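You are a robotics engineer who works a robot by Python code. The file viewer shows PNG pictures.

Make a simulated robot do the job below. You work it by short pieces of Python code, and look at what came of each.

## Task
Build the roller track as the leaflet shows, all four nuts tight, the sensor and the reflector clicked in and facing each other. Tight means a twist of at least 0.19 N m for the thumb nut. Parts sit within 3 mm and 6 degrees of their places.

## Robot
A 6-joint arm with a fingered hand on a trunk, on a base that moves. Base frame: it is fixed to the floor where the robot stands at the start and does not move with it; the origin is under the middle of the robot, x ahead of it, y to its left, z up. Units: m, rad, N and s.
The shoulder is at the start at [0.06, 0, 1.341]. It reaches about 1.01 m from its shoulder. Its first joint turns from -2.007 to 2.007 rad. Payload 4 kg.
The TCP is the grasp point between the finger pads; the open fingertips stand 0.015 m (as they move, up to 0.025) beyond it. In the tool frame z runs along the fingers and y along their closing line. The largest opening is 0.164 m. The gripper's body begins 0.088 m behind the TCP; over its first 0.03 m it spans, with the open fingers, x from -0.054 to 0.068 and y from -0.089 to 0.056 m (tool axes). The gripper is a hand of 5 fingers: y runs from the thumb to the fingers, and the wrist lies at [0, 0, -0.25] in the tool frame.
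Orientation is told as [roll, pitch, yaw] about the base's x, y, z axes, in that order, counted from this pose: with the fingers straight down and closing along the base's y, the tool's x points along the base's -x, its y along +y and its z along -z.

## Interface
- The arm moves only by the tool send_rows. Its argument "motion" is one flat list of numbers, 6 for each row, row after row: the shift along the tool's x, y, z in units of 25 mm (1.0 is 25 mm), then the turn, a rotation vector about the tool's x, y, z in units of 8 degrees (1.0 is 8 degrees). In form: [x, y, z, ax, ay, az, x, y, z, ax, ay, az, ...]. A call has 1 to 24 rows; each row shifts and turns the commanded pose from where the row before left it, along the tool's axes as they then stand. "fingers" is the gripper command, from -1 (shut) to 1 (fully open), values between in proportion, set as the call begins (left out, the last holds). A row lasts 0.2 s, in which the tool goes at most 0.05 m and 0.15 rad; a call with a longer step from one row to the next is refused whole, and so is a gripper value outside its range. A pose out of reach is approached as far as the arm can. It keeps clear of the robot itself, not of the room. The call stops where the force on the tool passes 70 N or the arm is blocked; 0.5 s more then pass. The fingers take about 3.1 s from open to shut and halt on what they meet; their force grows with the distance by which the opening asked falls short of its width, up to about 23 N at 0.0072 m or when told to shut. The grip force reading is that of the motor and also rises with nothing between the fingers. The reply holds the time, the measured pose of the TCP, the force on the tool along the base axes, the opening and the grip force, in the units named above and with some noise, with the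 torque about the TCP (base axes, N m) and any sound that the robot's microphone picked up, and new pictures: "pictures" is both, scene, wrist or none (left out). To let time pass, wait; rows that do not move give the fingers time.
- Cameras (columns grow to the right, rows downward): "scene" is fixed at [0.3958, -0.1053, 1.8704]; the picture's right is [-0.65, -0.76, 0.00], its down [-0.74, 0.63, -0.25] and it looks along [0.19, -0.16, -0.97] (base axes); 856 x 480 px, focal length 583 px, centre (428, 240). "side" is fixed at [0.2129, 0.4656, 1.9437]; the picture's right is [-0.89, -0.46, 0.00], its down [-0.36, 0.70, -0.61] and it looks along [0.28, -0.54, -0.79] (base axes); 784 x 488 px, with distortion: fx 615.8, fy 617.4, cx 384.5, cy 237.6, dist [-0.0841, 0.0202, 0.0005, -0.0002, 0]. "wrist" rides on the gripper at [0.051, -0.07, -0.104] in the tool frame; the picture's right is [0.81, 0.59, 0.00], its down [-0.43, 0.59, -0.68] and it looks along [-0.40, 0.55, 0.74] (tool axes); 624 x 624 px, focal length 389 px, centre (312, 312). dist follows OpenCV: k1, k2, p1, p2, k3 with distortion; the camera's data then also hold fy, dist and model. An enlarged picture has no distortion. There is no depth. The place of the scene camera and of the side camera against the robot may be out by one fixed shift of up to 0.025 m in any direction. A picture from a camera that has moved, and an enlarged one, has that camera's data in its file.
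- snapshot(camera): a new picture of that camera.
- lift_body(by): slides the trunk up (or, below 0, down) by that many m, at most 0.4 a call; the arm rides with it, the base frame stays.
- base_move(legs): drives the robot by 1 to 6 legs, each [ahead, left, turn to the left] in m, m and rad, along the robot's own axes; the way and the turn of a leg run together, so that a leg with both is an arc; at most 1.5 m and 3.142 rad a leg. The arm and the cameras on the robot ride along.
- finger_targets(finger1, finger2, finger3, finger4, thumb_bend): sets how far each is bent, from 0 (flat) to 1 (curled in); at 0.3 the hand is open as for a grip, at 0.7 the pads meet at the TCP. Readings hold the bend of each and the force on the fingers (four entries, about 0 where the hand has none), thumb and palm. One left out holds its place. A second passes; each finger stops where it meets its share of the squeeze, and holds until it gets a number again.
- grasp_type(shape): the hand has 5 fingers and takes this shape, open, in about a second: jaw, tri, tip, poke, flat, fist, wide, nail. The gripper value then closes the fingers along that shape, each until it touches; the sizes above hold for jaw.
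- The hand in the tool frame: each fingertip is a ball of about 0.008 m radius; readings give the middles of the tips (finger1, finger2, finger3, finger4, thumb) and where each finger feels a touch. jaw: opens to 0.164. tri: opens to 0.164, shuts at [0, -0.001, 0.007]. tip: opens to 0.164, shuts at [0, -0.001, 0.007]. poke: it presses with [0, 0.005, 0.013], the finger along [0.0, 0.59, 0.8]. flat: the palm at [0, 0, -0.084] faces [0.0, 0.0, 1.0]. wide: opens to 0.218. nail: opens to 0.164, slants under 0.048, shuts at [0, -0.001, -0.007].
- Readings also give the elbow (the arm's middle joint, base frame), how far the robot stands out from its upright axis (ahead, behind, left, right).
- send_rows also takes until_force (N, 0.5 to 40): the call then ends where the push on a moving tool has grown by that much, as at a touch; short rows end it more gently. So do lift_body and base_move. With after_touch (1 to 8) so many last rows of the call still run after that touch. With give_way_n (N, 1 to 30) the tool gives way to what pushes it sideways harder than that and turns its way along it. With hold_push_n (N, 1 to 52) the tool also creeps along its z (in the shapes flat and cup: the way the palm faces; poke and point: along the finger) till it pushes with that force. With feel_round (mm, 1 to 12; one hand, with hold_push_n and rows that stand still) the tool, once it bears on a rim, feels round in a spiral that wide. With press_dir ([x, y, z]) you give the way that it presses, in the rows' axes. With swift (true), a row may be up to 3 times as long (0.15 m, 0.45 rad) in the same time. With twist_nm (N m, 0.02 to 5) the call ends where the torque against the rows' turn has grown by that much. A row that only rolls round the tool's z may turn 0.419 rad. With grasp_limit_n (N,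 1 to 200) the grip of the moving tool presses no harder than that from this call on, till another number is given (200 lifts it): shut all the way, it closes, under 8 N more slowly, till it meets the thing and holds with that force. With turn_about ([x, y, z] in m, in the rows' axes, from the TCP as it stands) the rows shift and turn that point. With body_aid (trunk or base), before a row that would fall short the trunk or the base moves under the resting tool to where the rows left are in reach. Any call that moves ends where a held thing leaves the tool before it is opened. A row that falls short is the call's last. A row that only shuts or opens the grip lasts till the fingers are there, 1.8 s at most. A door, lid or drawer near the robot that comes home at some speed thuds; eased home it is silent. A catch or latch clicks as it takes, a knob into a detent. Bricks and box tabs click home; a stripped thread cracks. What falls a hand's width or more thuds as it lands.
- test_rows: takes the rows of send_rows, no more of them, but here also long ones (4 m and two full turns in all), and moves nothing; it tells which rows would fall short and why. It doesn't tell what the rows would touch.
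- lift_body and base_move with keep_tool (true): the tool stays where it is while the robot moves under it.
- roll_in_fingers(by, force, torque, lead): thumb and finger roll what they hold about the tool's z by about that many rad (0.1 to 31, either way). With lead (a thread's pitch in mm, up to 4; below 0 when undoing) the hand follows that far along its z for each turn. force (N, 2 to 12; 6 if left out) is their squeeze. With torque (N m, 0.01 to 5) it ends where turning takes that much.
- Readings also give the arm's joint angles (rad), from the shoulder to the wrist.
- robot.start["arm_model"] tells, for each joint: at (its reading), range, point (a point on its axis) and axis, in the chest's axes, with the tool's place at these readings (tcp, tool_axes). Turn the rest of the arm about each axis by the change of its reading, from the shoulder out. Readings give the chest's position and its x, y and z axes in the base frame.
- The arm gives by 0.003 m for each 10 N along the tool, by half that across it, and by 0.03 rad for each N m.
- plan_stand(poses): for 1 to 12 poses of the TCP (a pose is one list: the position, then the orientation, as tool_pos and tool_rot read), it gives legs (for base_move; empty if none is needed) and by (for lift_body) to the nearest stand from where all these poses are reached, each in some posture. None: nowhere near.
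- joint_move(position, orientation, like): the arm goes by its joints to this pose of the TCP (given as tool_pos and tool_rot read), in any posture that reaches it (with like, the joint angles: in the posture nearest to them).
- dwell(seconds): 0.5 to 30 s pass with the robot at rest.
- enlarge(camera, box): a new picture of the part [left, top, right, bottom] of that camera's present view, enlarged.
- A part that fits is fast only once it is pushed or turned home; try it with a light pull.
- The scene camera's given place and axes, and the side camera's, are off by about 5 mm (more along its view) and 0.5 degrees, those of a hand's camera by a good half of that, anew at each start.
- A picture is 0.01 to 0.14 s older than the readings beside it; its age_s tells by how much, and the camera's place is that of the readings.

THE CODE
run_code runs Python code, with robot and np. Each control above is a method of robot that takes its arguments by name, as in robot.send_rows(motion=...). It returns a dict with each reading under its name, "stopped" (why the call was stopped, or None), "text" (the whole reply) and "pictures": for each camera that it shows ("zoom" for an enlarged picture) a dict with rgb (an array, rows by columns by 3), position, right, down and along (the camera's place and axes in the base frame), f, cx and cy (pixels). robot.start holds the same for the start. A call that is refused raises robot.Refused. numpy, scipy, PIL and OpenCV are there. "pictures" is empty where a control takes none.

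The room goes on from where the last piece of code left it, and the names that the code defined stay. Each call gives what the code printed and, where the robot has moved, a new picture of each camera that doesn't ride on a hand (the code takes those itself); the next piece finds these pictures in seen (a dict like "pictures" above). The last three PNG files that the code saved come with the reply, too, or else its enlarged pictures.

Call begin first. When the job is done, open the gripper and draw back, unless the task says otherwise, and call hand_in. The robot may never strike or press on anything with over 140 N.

Request:
begin()

```text
The code runs in /workdir/runs/start0.
time_s: 0.0
tool_pos: [0.2276, -0.4161, 1.1609]
tool_rot: [-0.001, -0.001, 0.0]
ft_force: [0.2, -0.6, 0.5]
wrist_torque: [-0.01, -0.02, -0.02]
width: 0.1641
grip_force: 0.0
shape: jaw
bend: [0.3, 0.3, 0.3, 0.3, 0.3]
finger forces: [0.0, 0.0, 0.0, 0.0, 0.0, 0.1]
fingertips: [[0.085, -0.0282, 0.007], [0.0533, 0.0732, 0.0072], [-0.0531, 0.0726, 0.007], [-0.0857, -0.0284, 0.0072], [0.0002, -0.09, 0.0059]]
joint angles: [1.187, 0.279, 0.0, 2.077, 0.0, 0.785, -2.758]
elbow: [0.1112, -0.1249, 1.6702]
trunk travel left (down, up): [-0.869, 0.121]
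robot x, y, heading: [0.0, -0.0013, 0.0]
stands out: [0.325, 0.308, 0.308, 0.515]
chest position: [0.0002, -0.0016, 1.3414]
chest axes: [[1.0, 0.0, -0.0003], [0.0, 1.0, 0.0006], [0.0003, -0.0006, 1.0]]
at 0 s; pictures: scene, side
```

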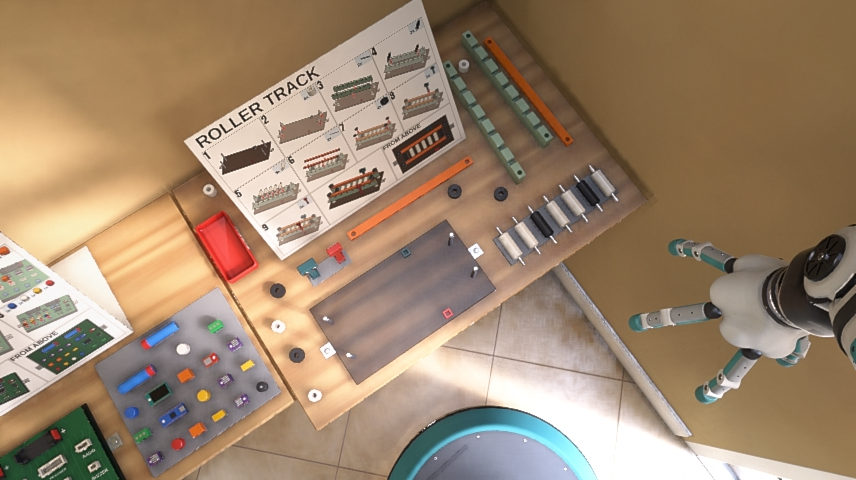

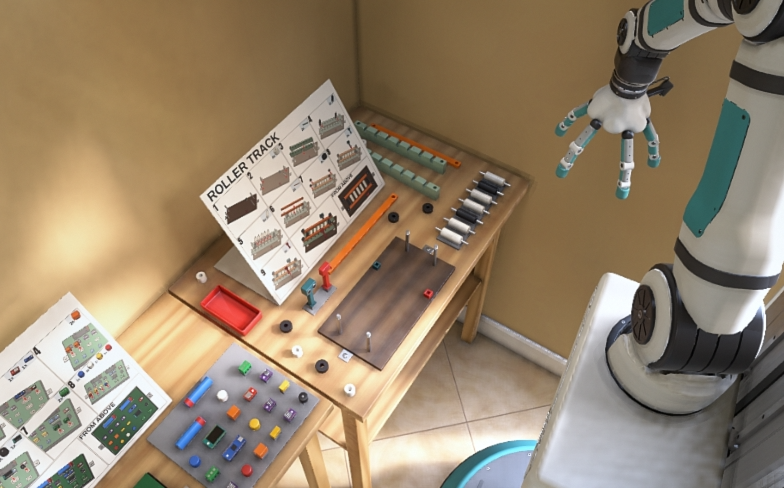

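```python
from PIL import Image
import json
print(robot.start.keys())
print(robot.start['arm_model'])
def save(p,name):
    Image.fromarray(np.asarray(p['rgb']).astype(np.uint8)).save(name)
r=robot.enlarge(camera='scene',box=[180,0,480,270]); 
print(r['pictures'].keys(), r['pictures']['zoom']['rgb'].shape)
print({k:v for k,v in r['pictures']['zoom'].items() if k!='rgb'})
save(r['pictures']['zoom'],'a.png')
r=robot.enlarge(camera='side',box=[190,70,400,310]); save(r['pictures']['zoom'],'b.png')
```

```text
dict_keys(['stopped', 'text', 'time_s', 'tool_pos', 'tool_rot', 'ft_force', 'wrist_torque', 'width', 'grip_force', 'shape', 'bend', 'finger forces', 'fingertips', 'joint angles', 'elbow', 'trunk travel left (down, up)', 'robot x, y, heading', 'stands out', 'chest position', 'chest axes', 'pictures', 'arm_model'])
{'at': [1.18665, 0.27995, 0.0, 2.07659, -0.00017, 0.78505, -2.75727], 'range': [[-1.95477, 1.95477], [-0.31416, 2.70526], [0.0, 0.0], [0.03491, 2.56563], [-2.86234, 2.86234], [-1.41372, 1.41372], [-3.00197, 3.00197]], 'point': [[0.0597, 0.0007, -0.0997], [0.0597, 0.0008, 0.0003], [0.0706, -0.0263, 0.1021], [0.1102, -0.1241, 0.3287], [0.1548, -0.2345, 0.2648], [0.2277, -0.4147, 0.0705], [0.2277, -0.4148, 0.0005]], 'axis': [[0.0003, -0.0006, -1.0], [0.9271, 0.3748, 0.0], [0.0, 0.0, 0.0], [0.9271, 0.3748, 0.0], [0.2651, -0.6557, -0.7069], [0.9271, 0.3749, -0.0001], [0.0002, -0.0007, -1.0]], 'slides': [False, False, False, False, False, False, False], 'tcp': [0.2277, -0.4149, -0.1795], 'tool_axes': [[-1.0, 0.0001, -0.0002], [0.0001, 1.0, -0.0007], [0.0002, -0.0007, -1.0]]}
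dict_keys(['zoom']) (480, 856, 3)
{'position': array([ 0.3958, -0.1053,  1.8704]), 'right': array([-0.6463, -0.7631,  0.    ]), 'down': array([-0.7395,  0.6263, -0.2466]), 'along': array([ 0.1882, -0.1594, -0.9691]), 'f': 1036.7, 'cx': 602.2, 'cy': 426.7, 'age_s': 0.084}
at 0 s; pictures: a.png, b.png
```

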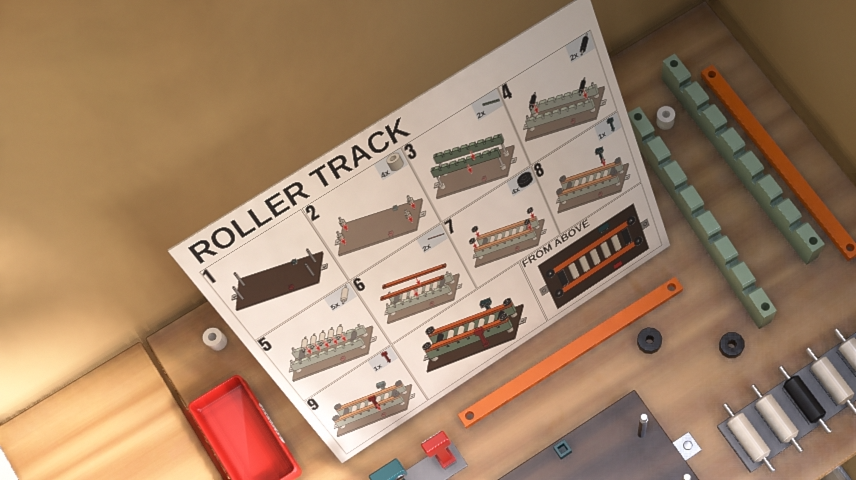

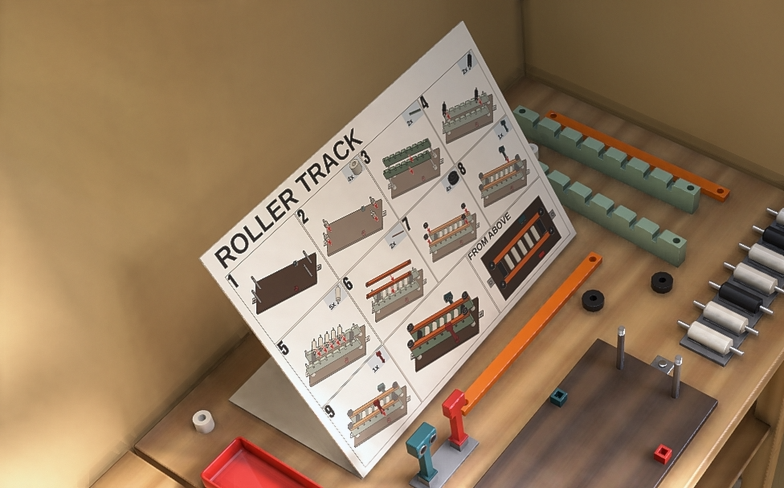

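```python
import cv2
def zoom(cam,box):
    return robot.enlarge(camera=cam,box=box)['pictures']['zoom']
# mosaic at 6x of the scene
def mosaic(cam,x0,y0,x1,y1,W,H,s=6):
    out=np.zeros(((y1-y0)*s,(x1-x0)*s,3),np.uint8)
    p0=robot.start['pictures'][cam]
    w=W/s;h=H/s
    y=y0
    while y<y1:
        x=x0
        while x<x1:
            z=zoom(cam,[x,y,x+w,y+h])
            k=z['f']/p0['f']
            # zoom px -> original px: u=(uz-cx)/k+cx0
            M=np.array([[s/k,0,s*(p0['cx']-z['cx']/k-x0)],[0,s/k,s*(p0['cy']-z['cy']/k-y0)]])
            im=cv2.warpAffine(np.asarray(z['rgb']).astype(np.uint8),M,(out.shape[1],out.shape[0]))
            m=cv2.warpAffine(np.ones(z['rgb'].shape[:2],np.uint8)*255,M,(out.shape[1],out.shape[0]))==255
            out[m]=im[m]
            x+=w-2
        y+=h-2
    return out
M=mosaic('scene',180,0,480,270,856,480)
Image.fromarray(M).save('leaf.png')
src=np.array([[169,249],[591,-3],[668,247],[343,462]],float)
src=((src-np.array([602.2,426.7]))/1036.7*583+np.array([428,240])-np.array([180,0]))*6
H=cv2.getPerspectiveTransform(src.astype(np.float32),np.array([[0,0],[1800,0],[1800,1270],[0,1270]],np.float32))
R=cv2.warpPerspective(M,H,(1800,1270),flags=cv2.INTER_CUBIC)
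Image.fromarray(R).save('leafr.png')
```

```text
at 0 s; pictures: leaf.png, leafr.png
```

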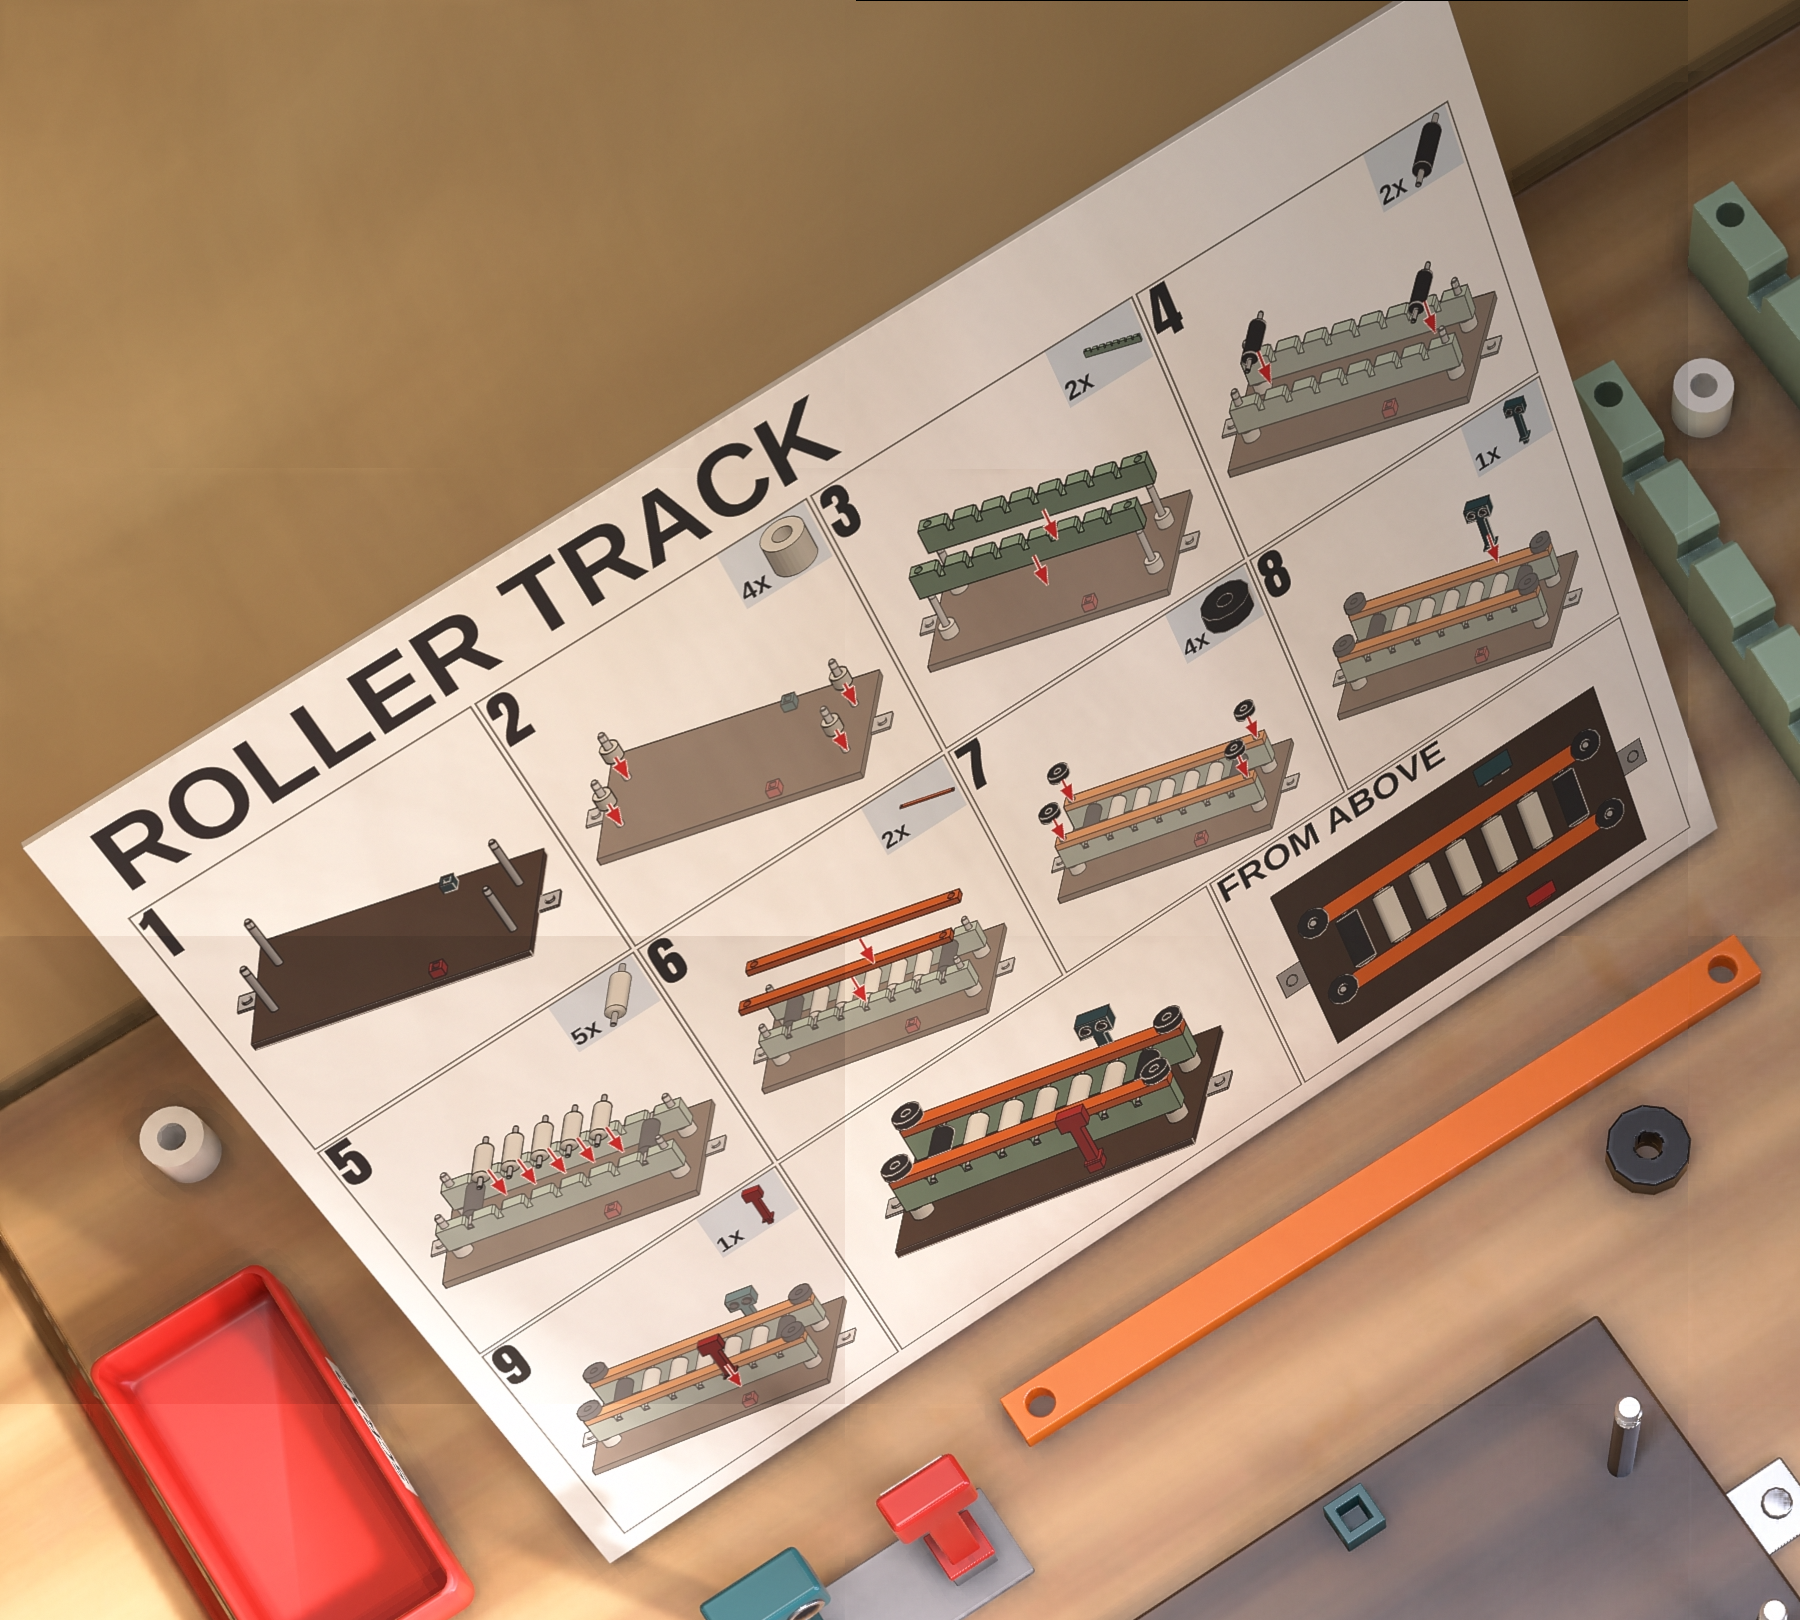

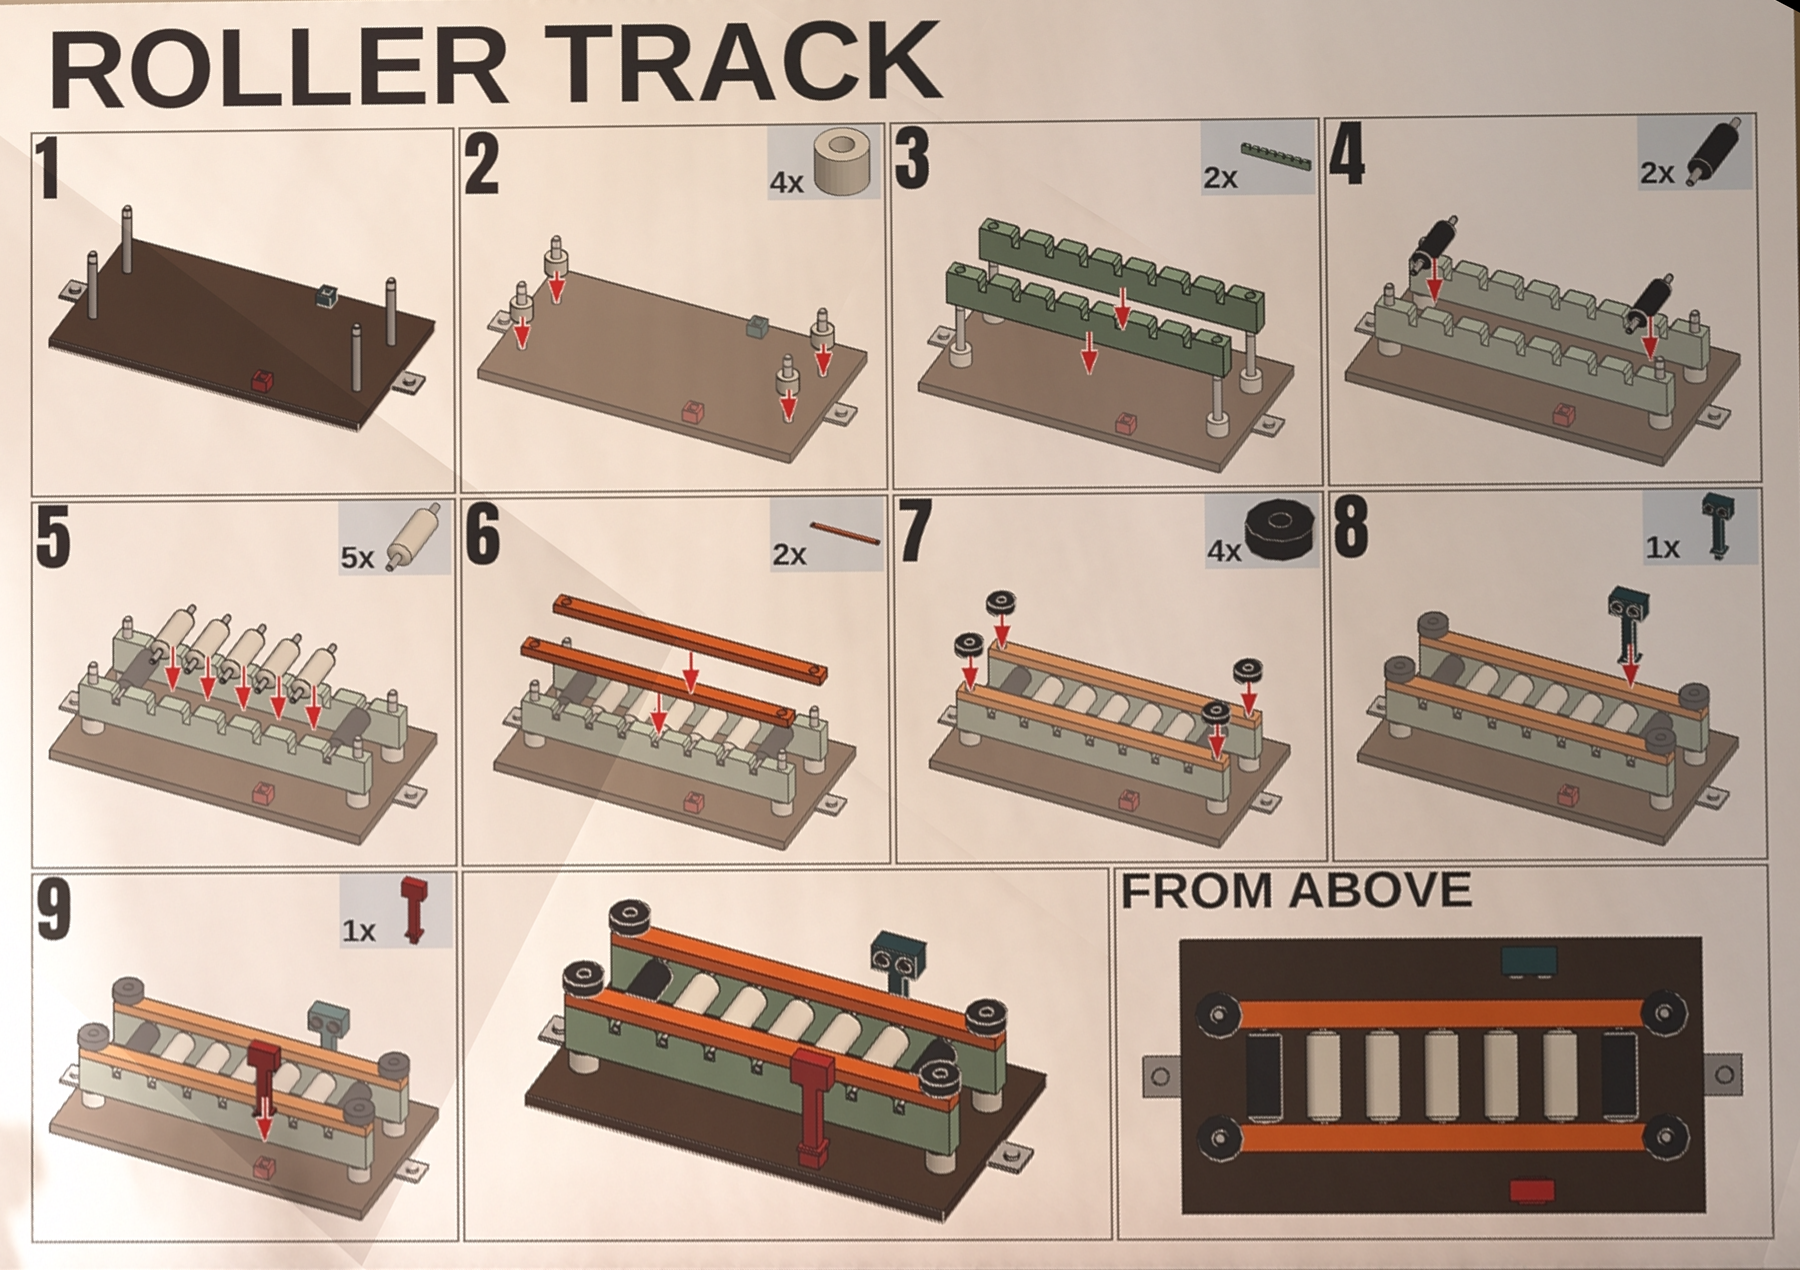

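```python
M1=mosaic('scene',250,200,520,440,856,480); Image.fromarray(M1).save('a.png')
M2=mosaic('scene',420,10,660,280,856,480); Image.fromarray(M2).save('b.png')
z=zoom('side',[270,260,400,400]); save(z,'c.png')
```

```text
Traceback (most recent call last):
  File "code3", line 2, in <module>
    M1=mosaic('scene',250,200,520,440,856,480); Image.fromarray(M1).save('a.png')
  File "code2", line 14, in mosaic
    z=zoom(cam,[x,y,x+w,y+h])
  File "code2", line 4, in zoom
    return robot.enlarge(camera=cam,box=box)['pictures']['zoom']
           ~~~~~~~~~~~~~^^^^^^^^^^^^^^^^^^^^
Refused: 514.0 is not a number from 0 to 480
at 0 s; pictures: 019_zoom.png, 020_zoom.png, 021_zoom.png
```

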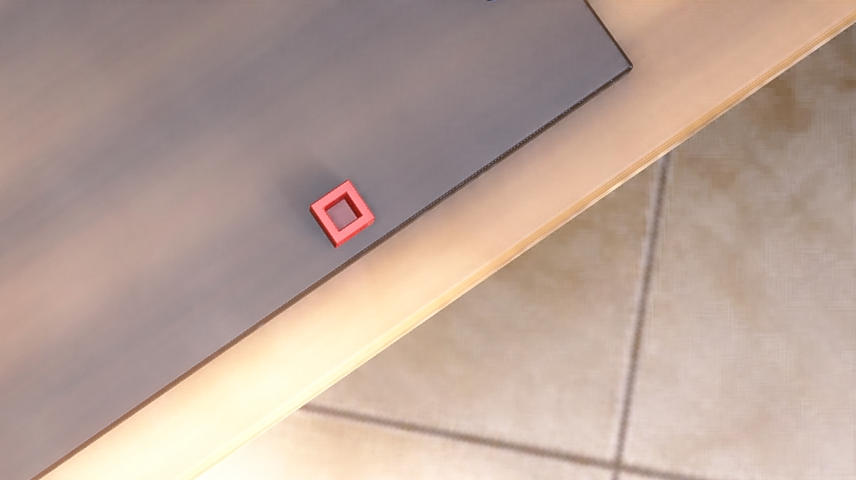

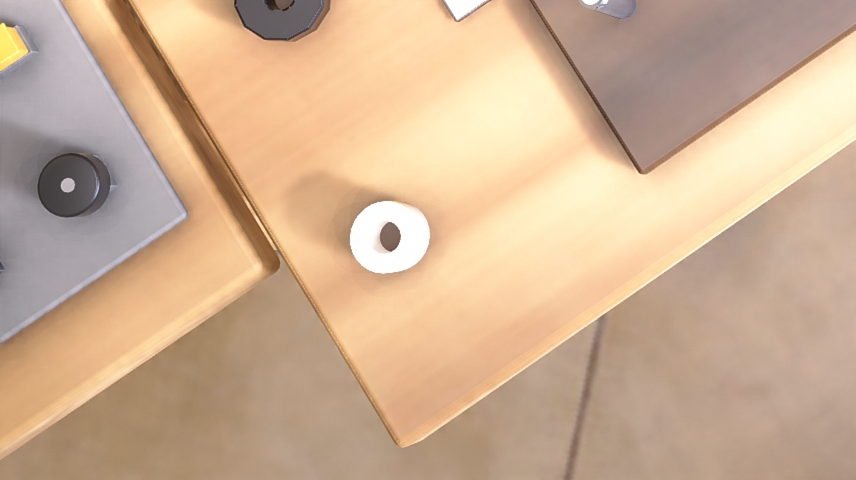

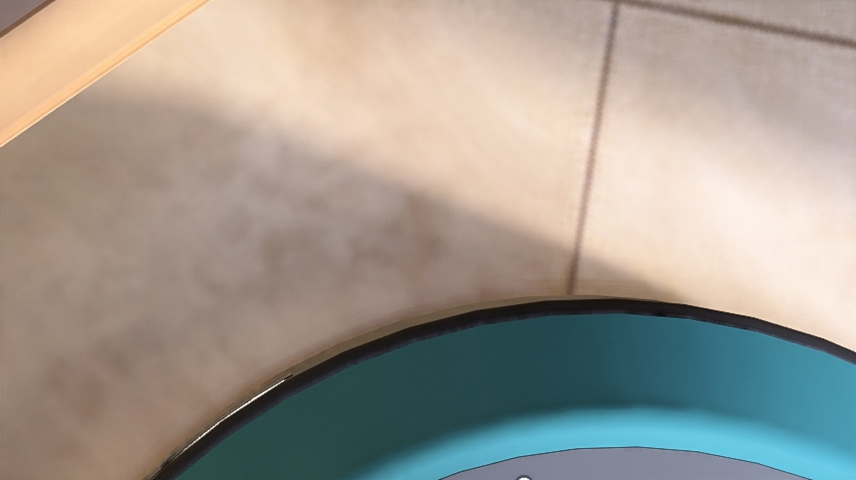

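```python
def mosaic(cam,x0,y0,x1,y1,s=6):
    p0=robot.start['pictures'][cam]
    H,W=p0['rgb'].shape[:2]
    out=np.zeros(((y1-y0)*s,(x1-x0)*s,3),np.uint8)
    w=W/s;h=H/s
    y=y0
    while True:
        x=x0
        while True:
            xx=min(x,W-w); yy=min(y,H-h)
            z=zoom(cam,[xx,yy,xx+w,yy+h])
            k=z['f']/p0['f']
            M=np.array([[s/k,0,s*(p0['cx']-z['cx']/k-x0)],[0,s/k,s*(p0['cy']-z['cy']/k-y0)]])
            im=cv2.warpAffine(np.asarray(z['rgb']).astype(np.uint8),M,(out.shape[1],out.shape[0]))
            m=cv2.warpAffine(np.ones(z['rgb'].shape[:2],np.uint8)*255,M,(out.shape[1],out.shape[0]))==255
            out[m]=im[m]
            if x+w>=x1: break
            x+=w-2
        if y+h>=y1: break
        y+=h-2
    return out
M1=mosaic('scene',250,200,520,430); Image.fromarray(M1).save('a.png')
M2=mosaic('scene',420,20,660,280); Image.fromarray(M2).save('b.png')
z=zoom('side',[270,260,400,400]); save(z,'c.png')
print({k:v for k,v in z.items() if k!='rgb'})
print({k:v for k,v in robot.start['pictures']['side'].items() if k!='rgb'})
print({k:v for k,v in robot.start['pictures']['scene'].items() if k!='rgb'})
```

```text
{'position': array([0.2129, 0.4656, 1.9437]), 'right': array([-0.8883, -0.4594,  0.    ]), 'down': array([-0.3633,  0.7025, -0.612 ]), 'along': array([ 0.2811, -0.5436, -0.7909]), 'f': 2133.7, 'cx': 564.8, 'cy': -77.5, 'age_s': 0.065}
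{'position': array([0.2129, 0.4656, 1.9437]), 'right': array([-0.8883, -0.4594,  0.    ]), 'down': array([-0.3633,  0.7025, -0.612 ]), 'along': array([ 0.2811, -0.5436, -0.7909]), 'f': 615.8, 'cx': 384.5, 'cy': 237.6, 'fy': 617.4, 'dist': array([-0.0841,  0.0202,  0.0005, -0.0002,  0.    ]), 'model': 'radial', 'age_s': 0.065}
{'position': array([ 0.3958, -0.1053,  1.8704]), 'right': array([-0.6463, -0.7631,  0.    ]), 'down': array([-0.7395,  0.6263, -0.2466]), 'along': array([ 0.1882, -0.1594, -0.9691]), 'f': 583.1, 'cx': 428.0, 'cy': 240.0, 'age_s': 0.084}
at 0 s; pictures: a.png, b.png, c.png
```

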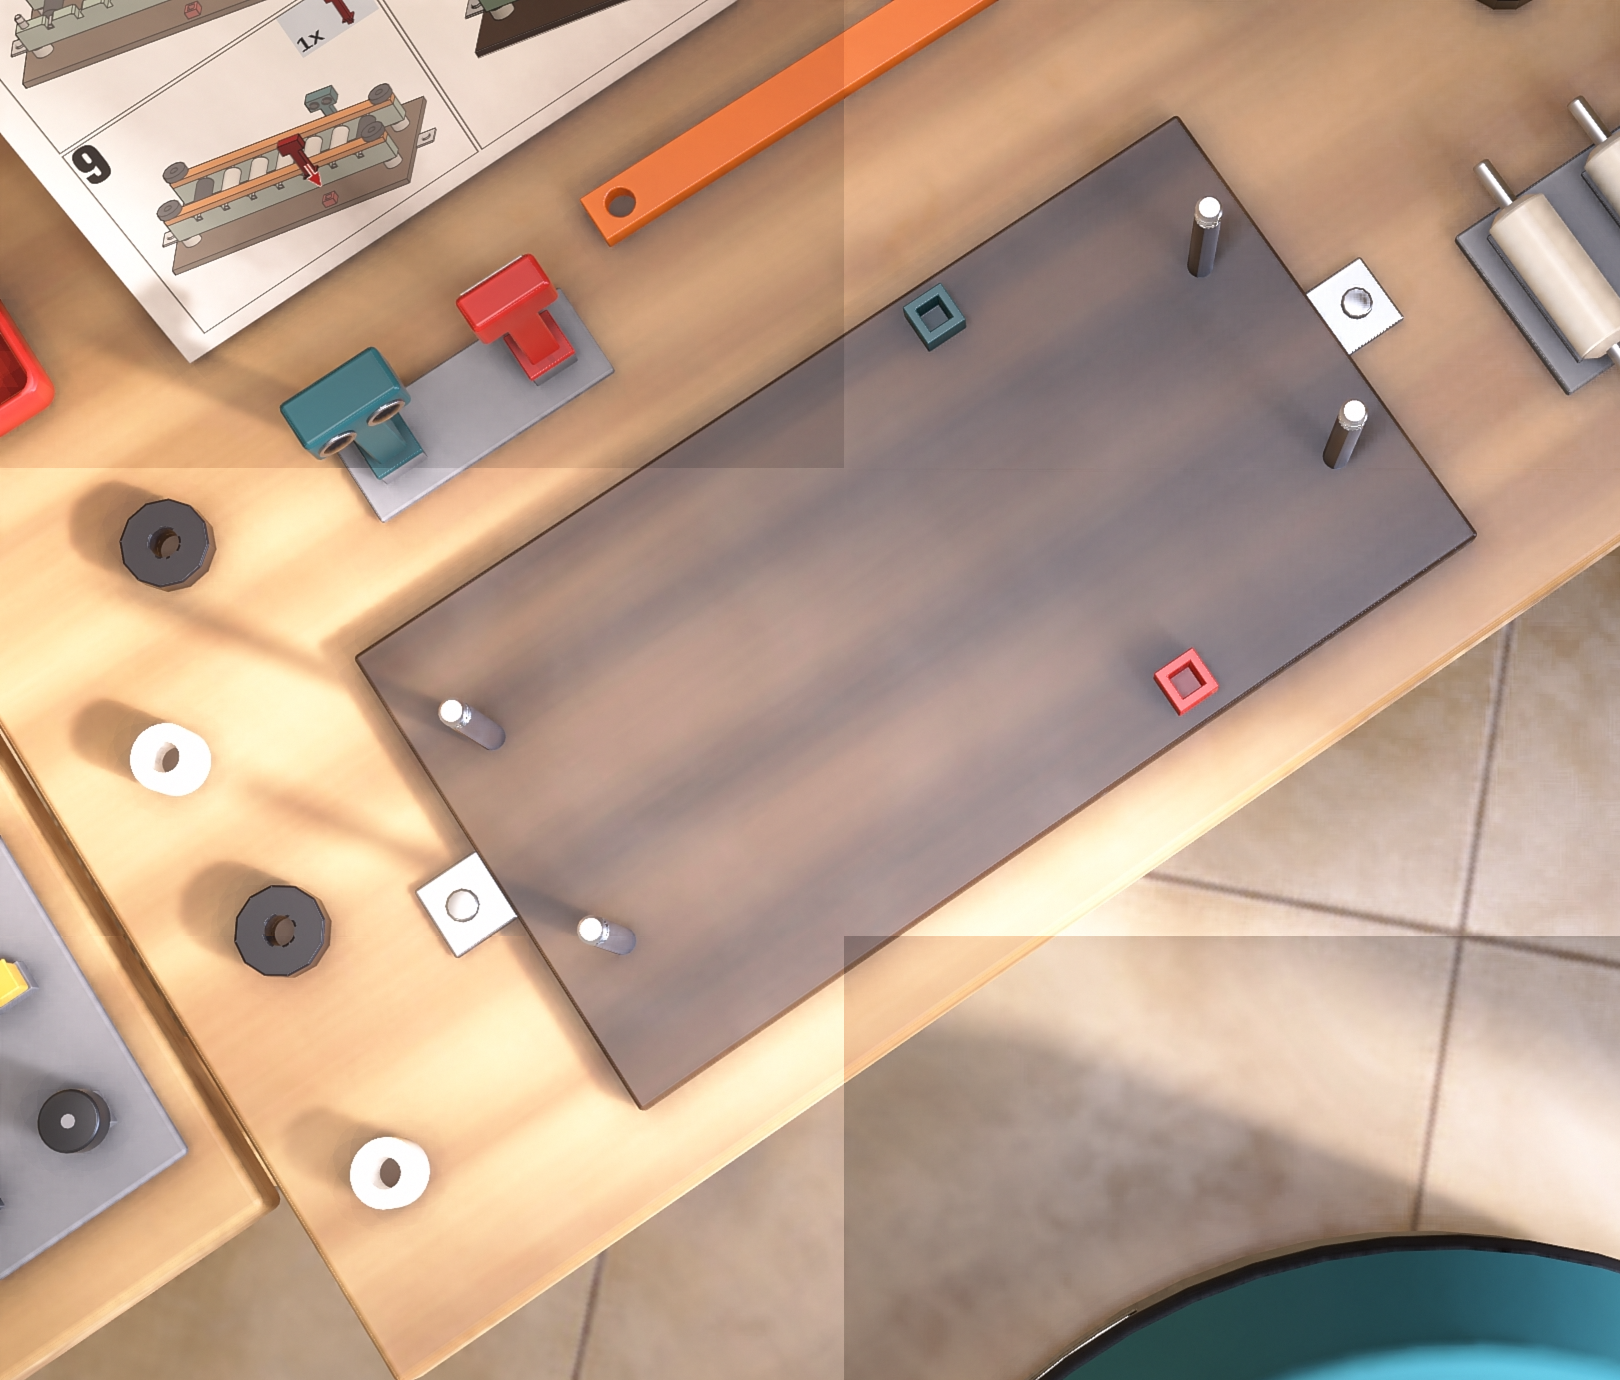

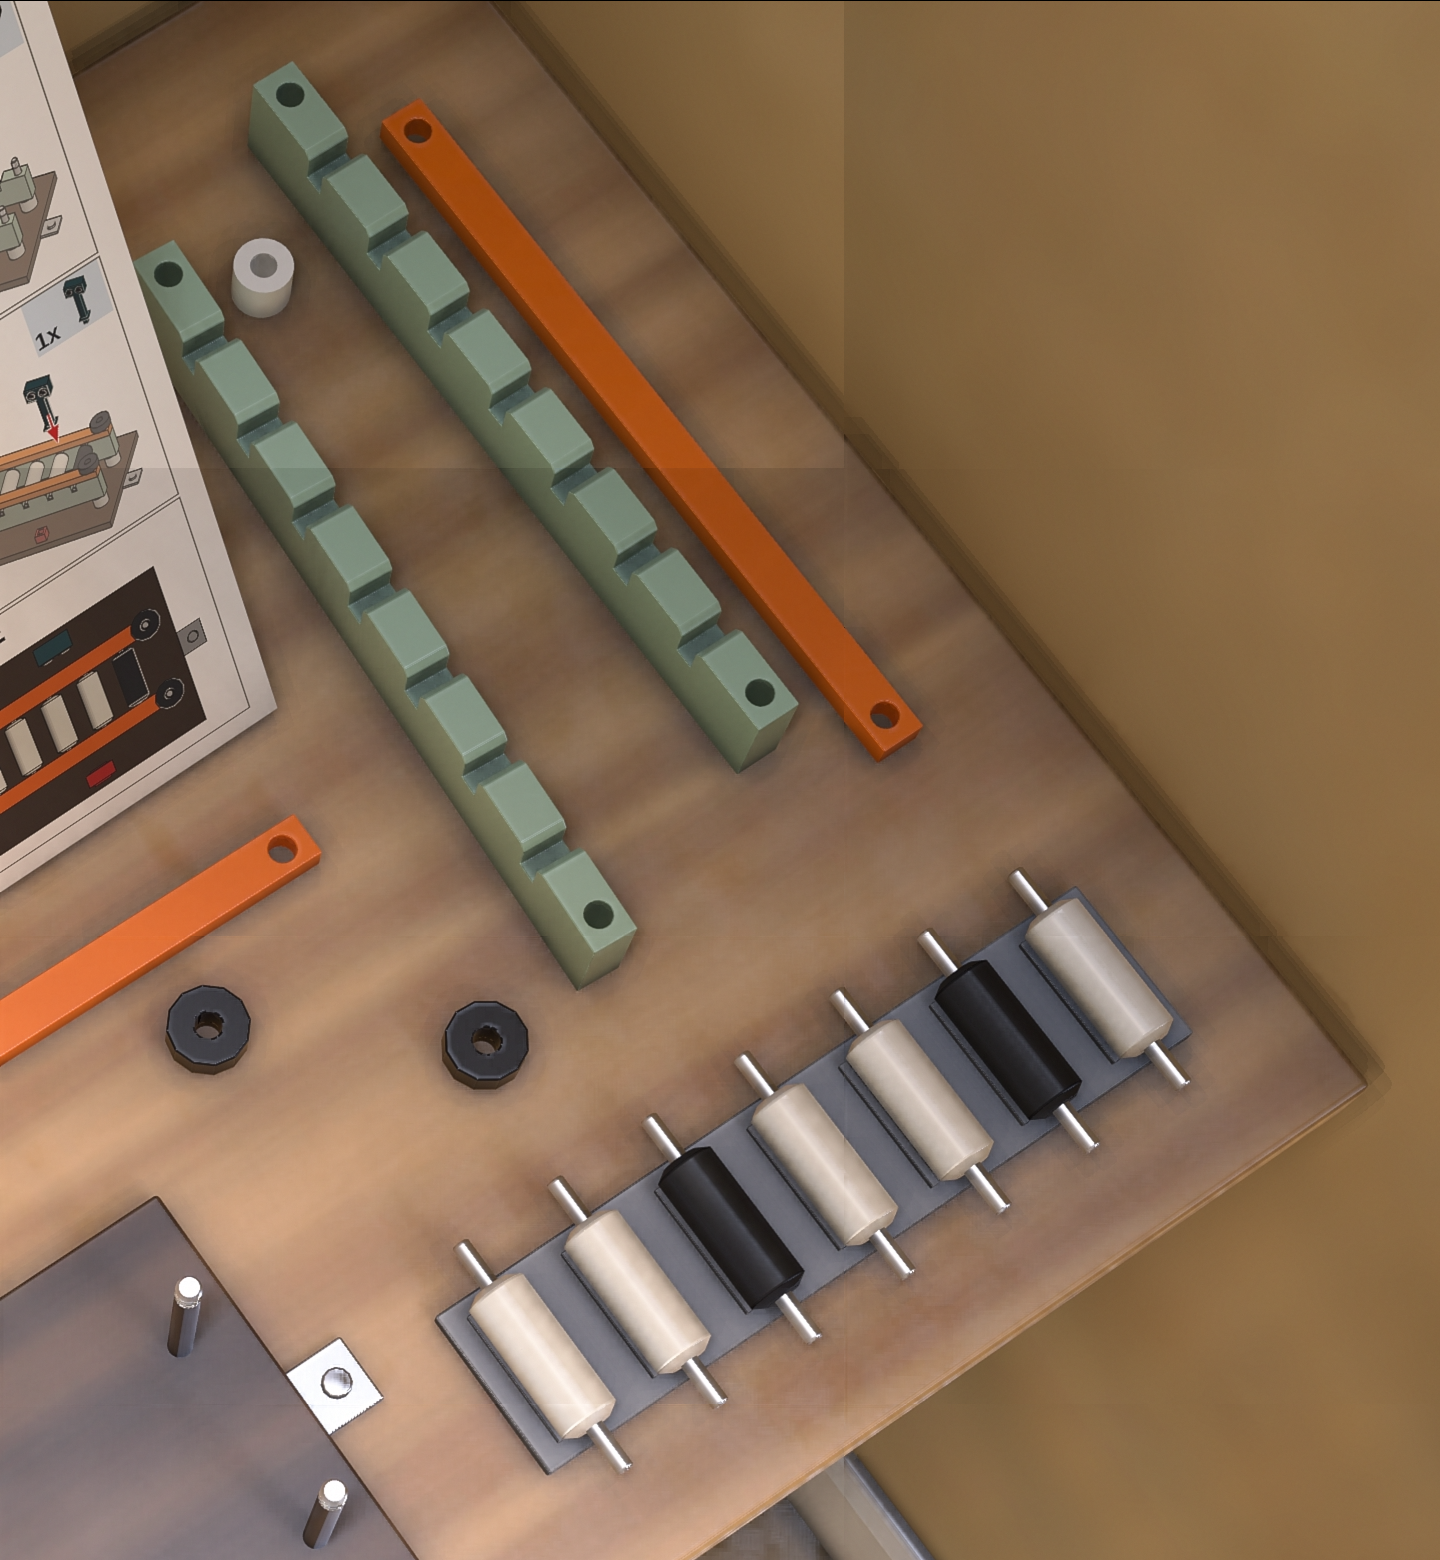

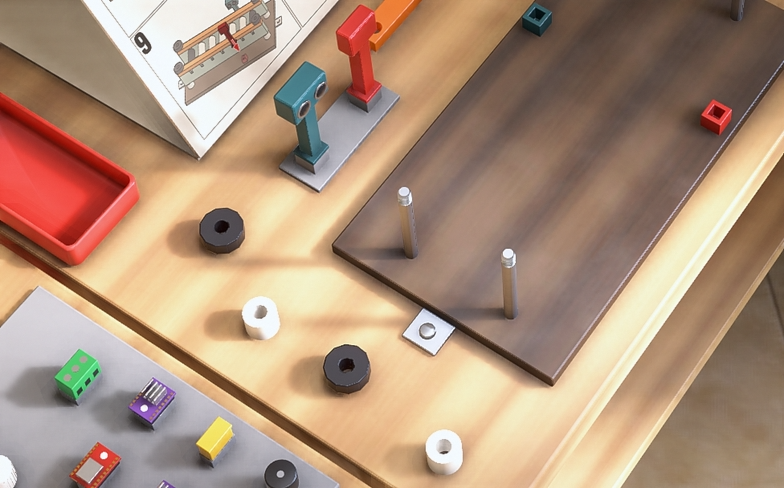

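```python
M3=mosaic('side',180,220,480,410); Image.fromarray(M3).save('a.png')
M4=mosaic('side',340,100,540,280); Image.fromarray(M4).save('b.png')
r=robot.snapshot(camera='wrist'); save(r['pictures']['wrist'],'c.png'); print({k:v for k,v in r['pictures']['wrist'].items() if k!='rgb'}); print(r['text'])
```

```text
{'position': array([ 0.1769, -0.4857,  1.2652]), 'right': array([-8.092e-01,  5.876e-01,  5.000e-04]), 'down': array([0.4332, 0.5959, 0.6763]), 'along': array([ 0.3971,  0.5474, -0.7367]), 'f': 388.6, 'cx': 312.0, 'cy': 312.0, 'age_s': 0.02}
taken
at 0 s; pictures: a.png, b.png, c.png
```

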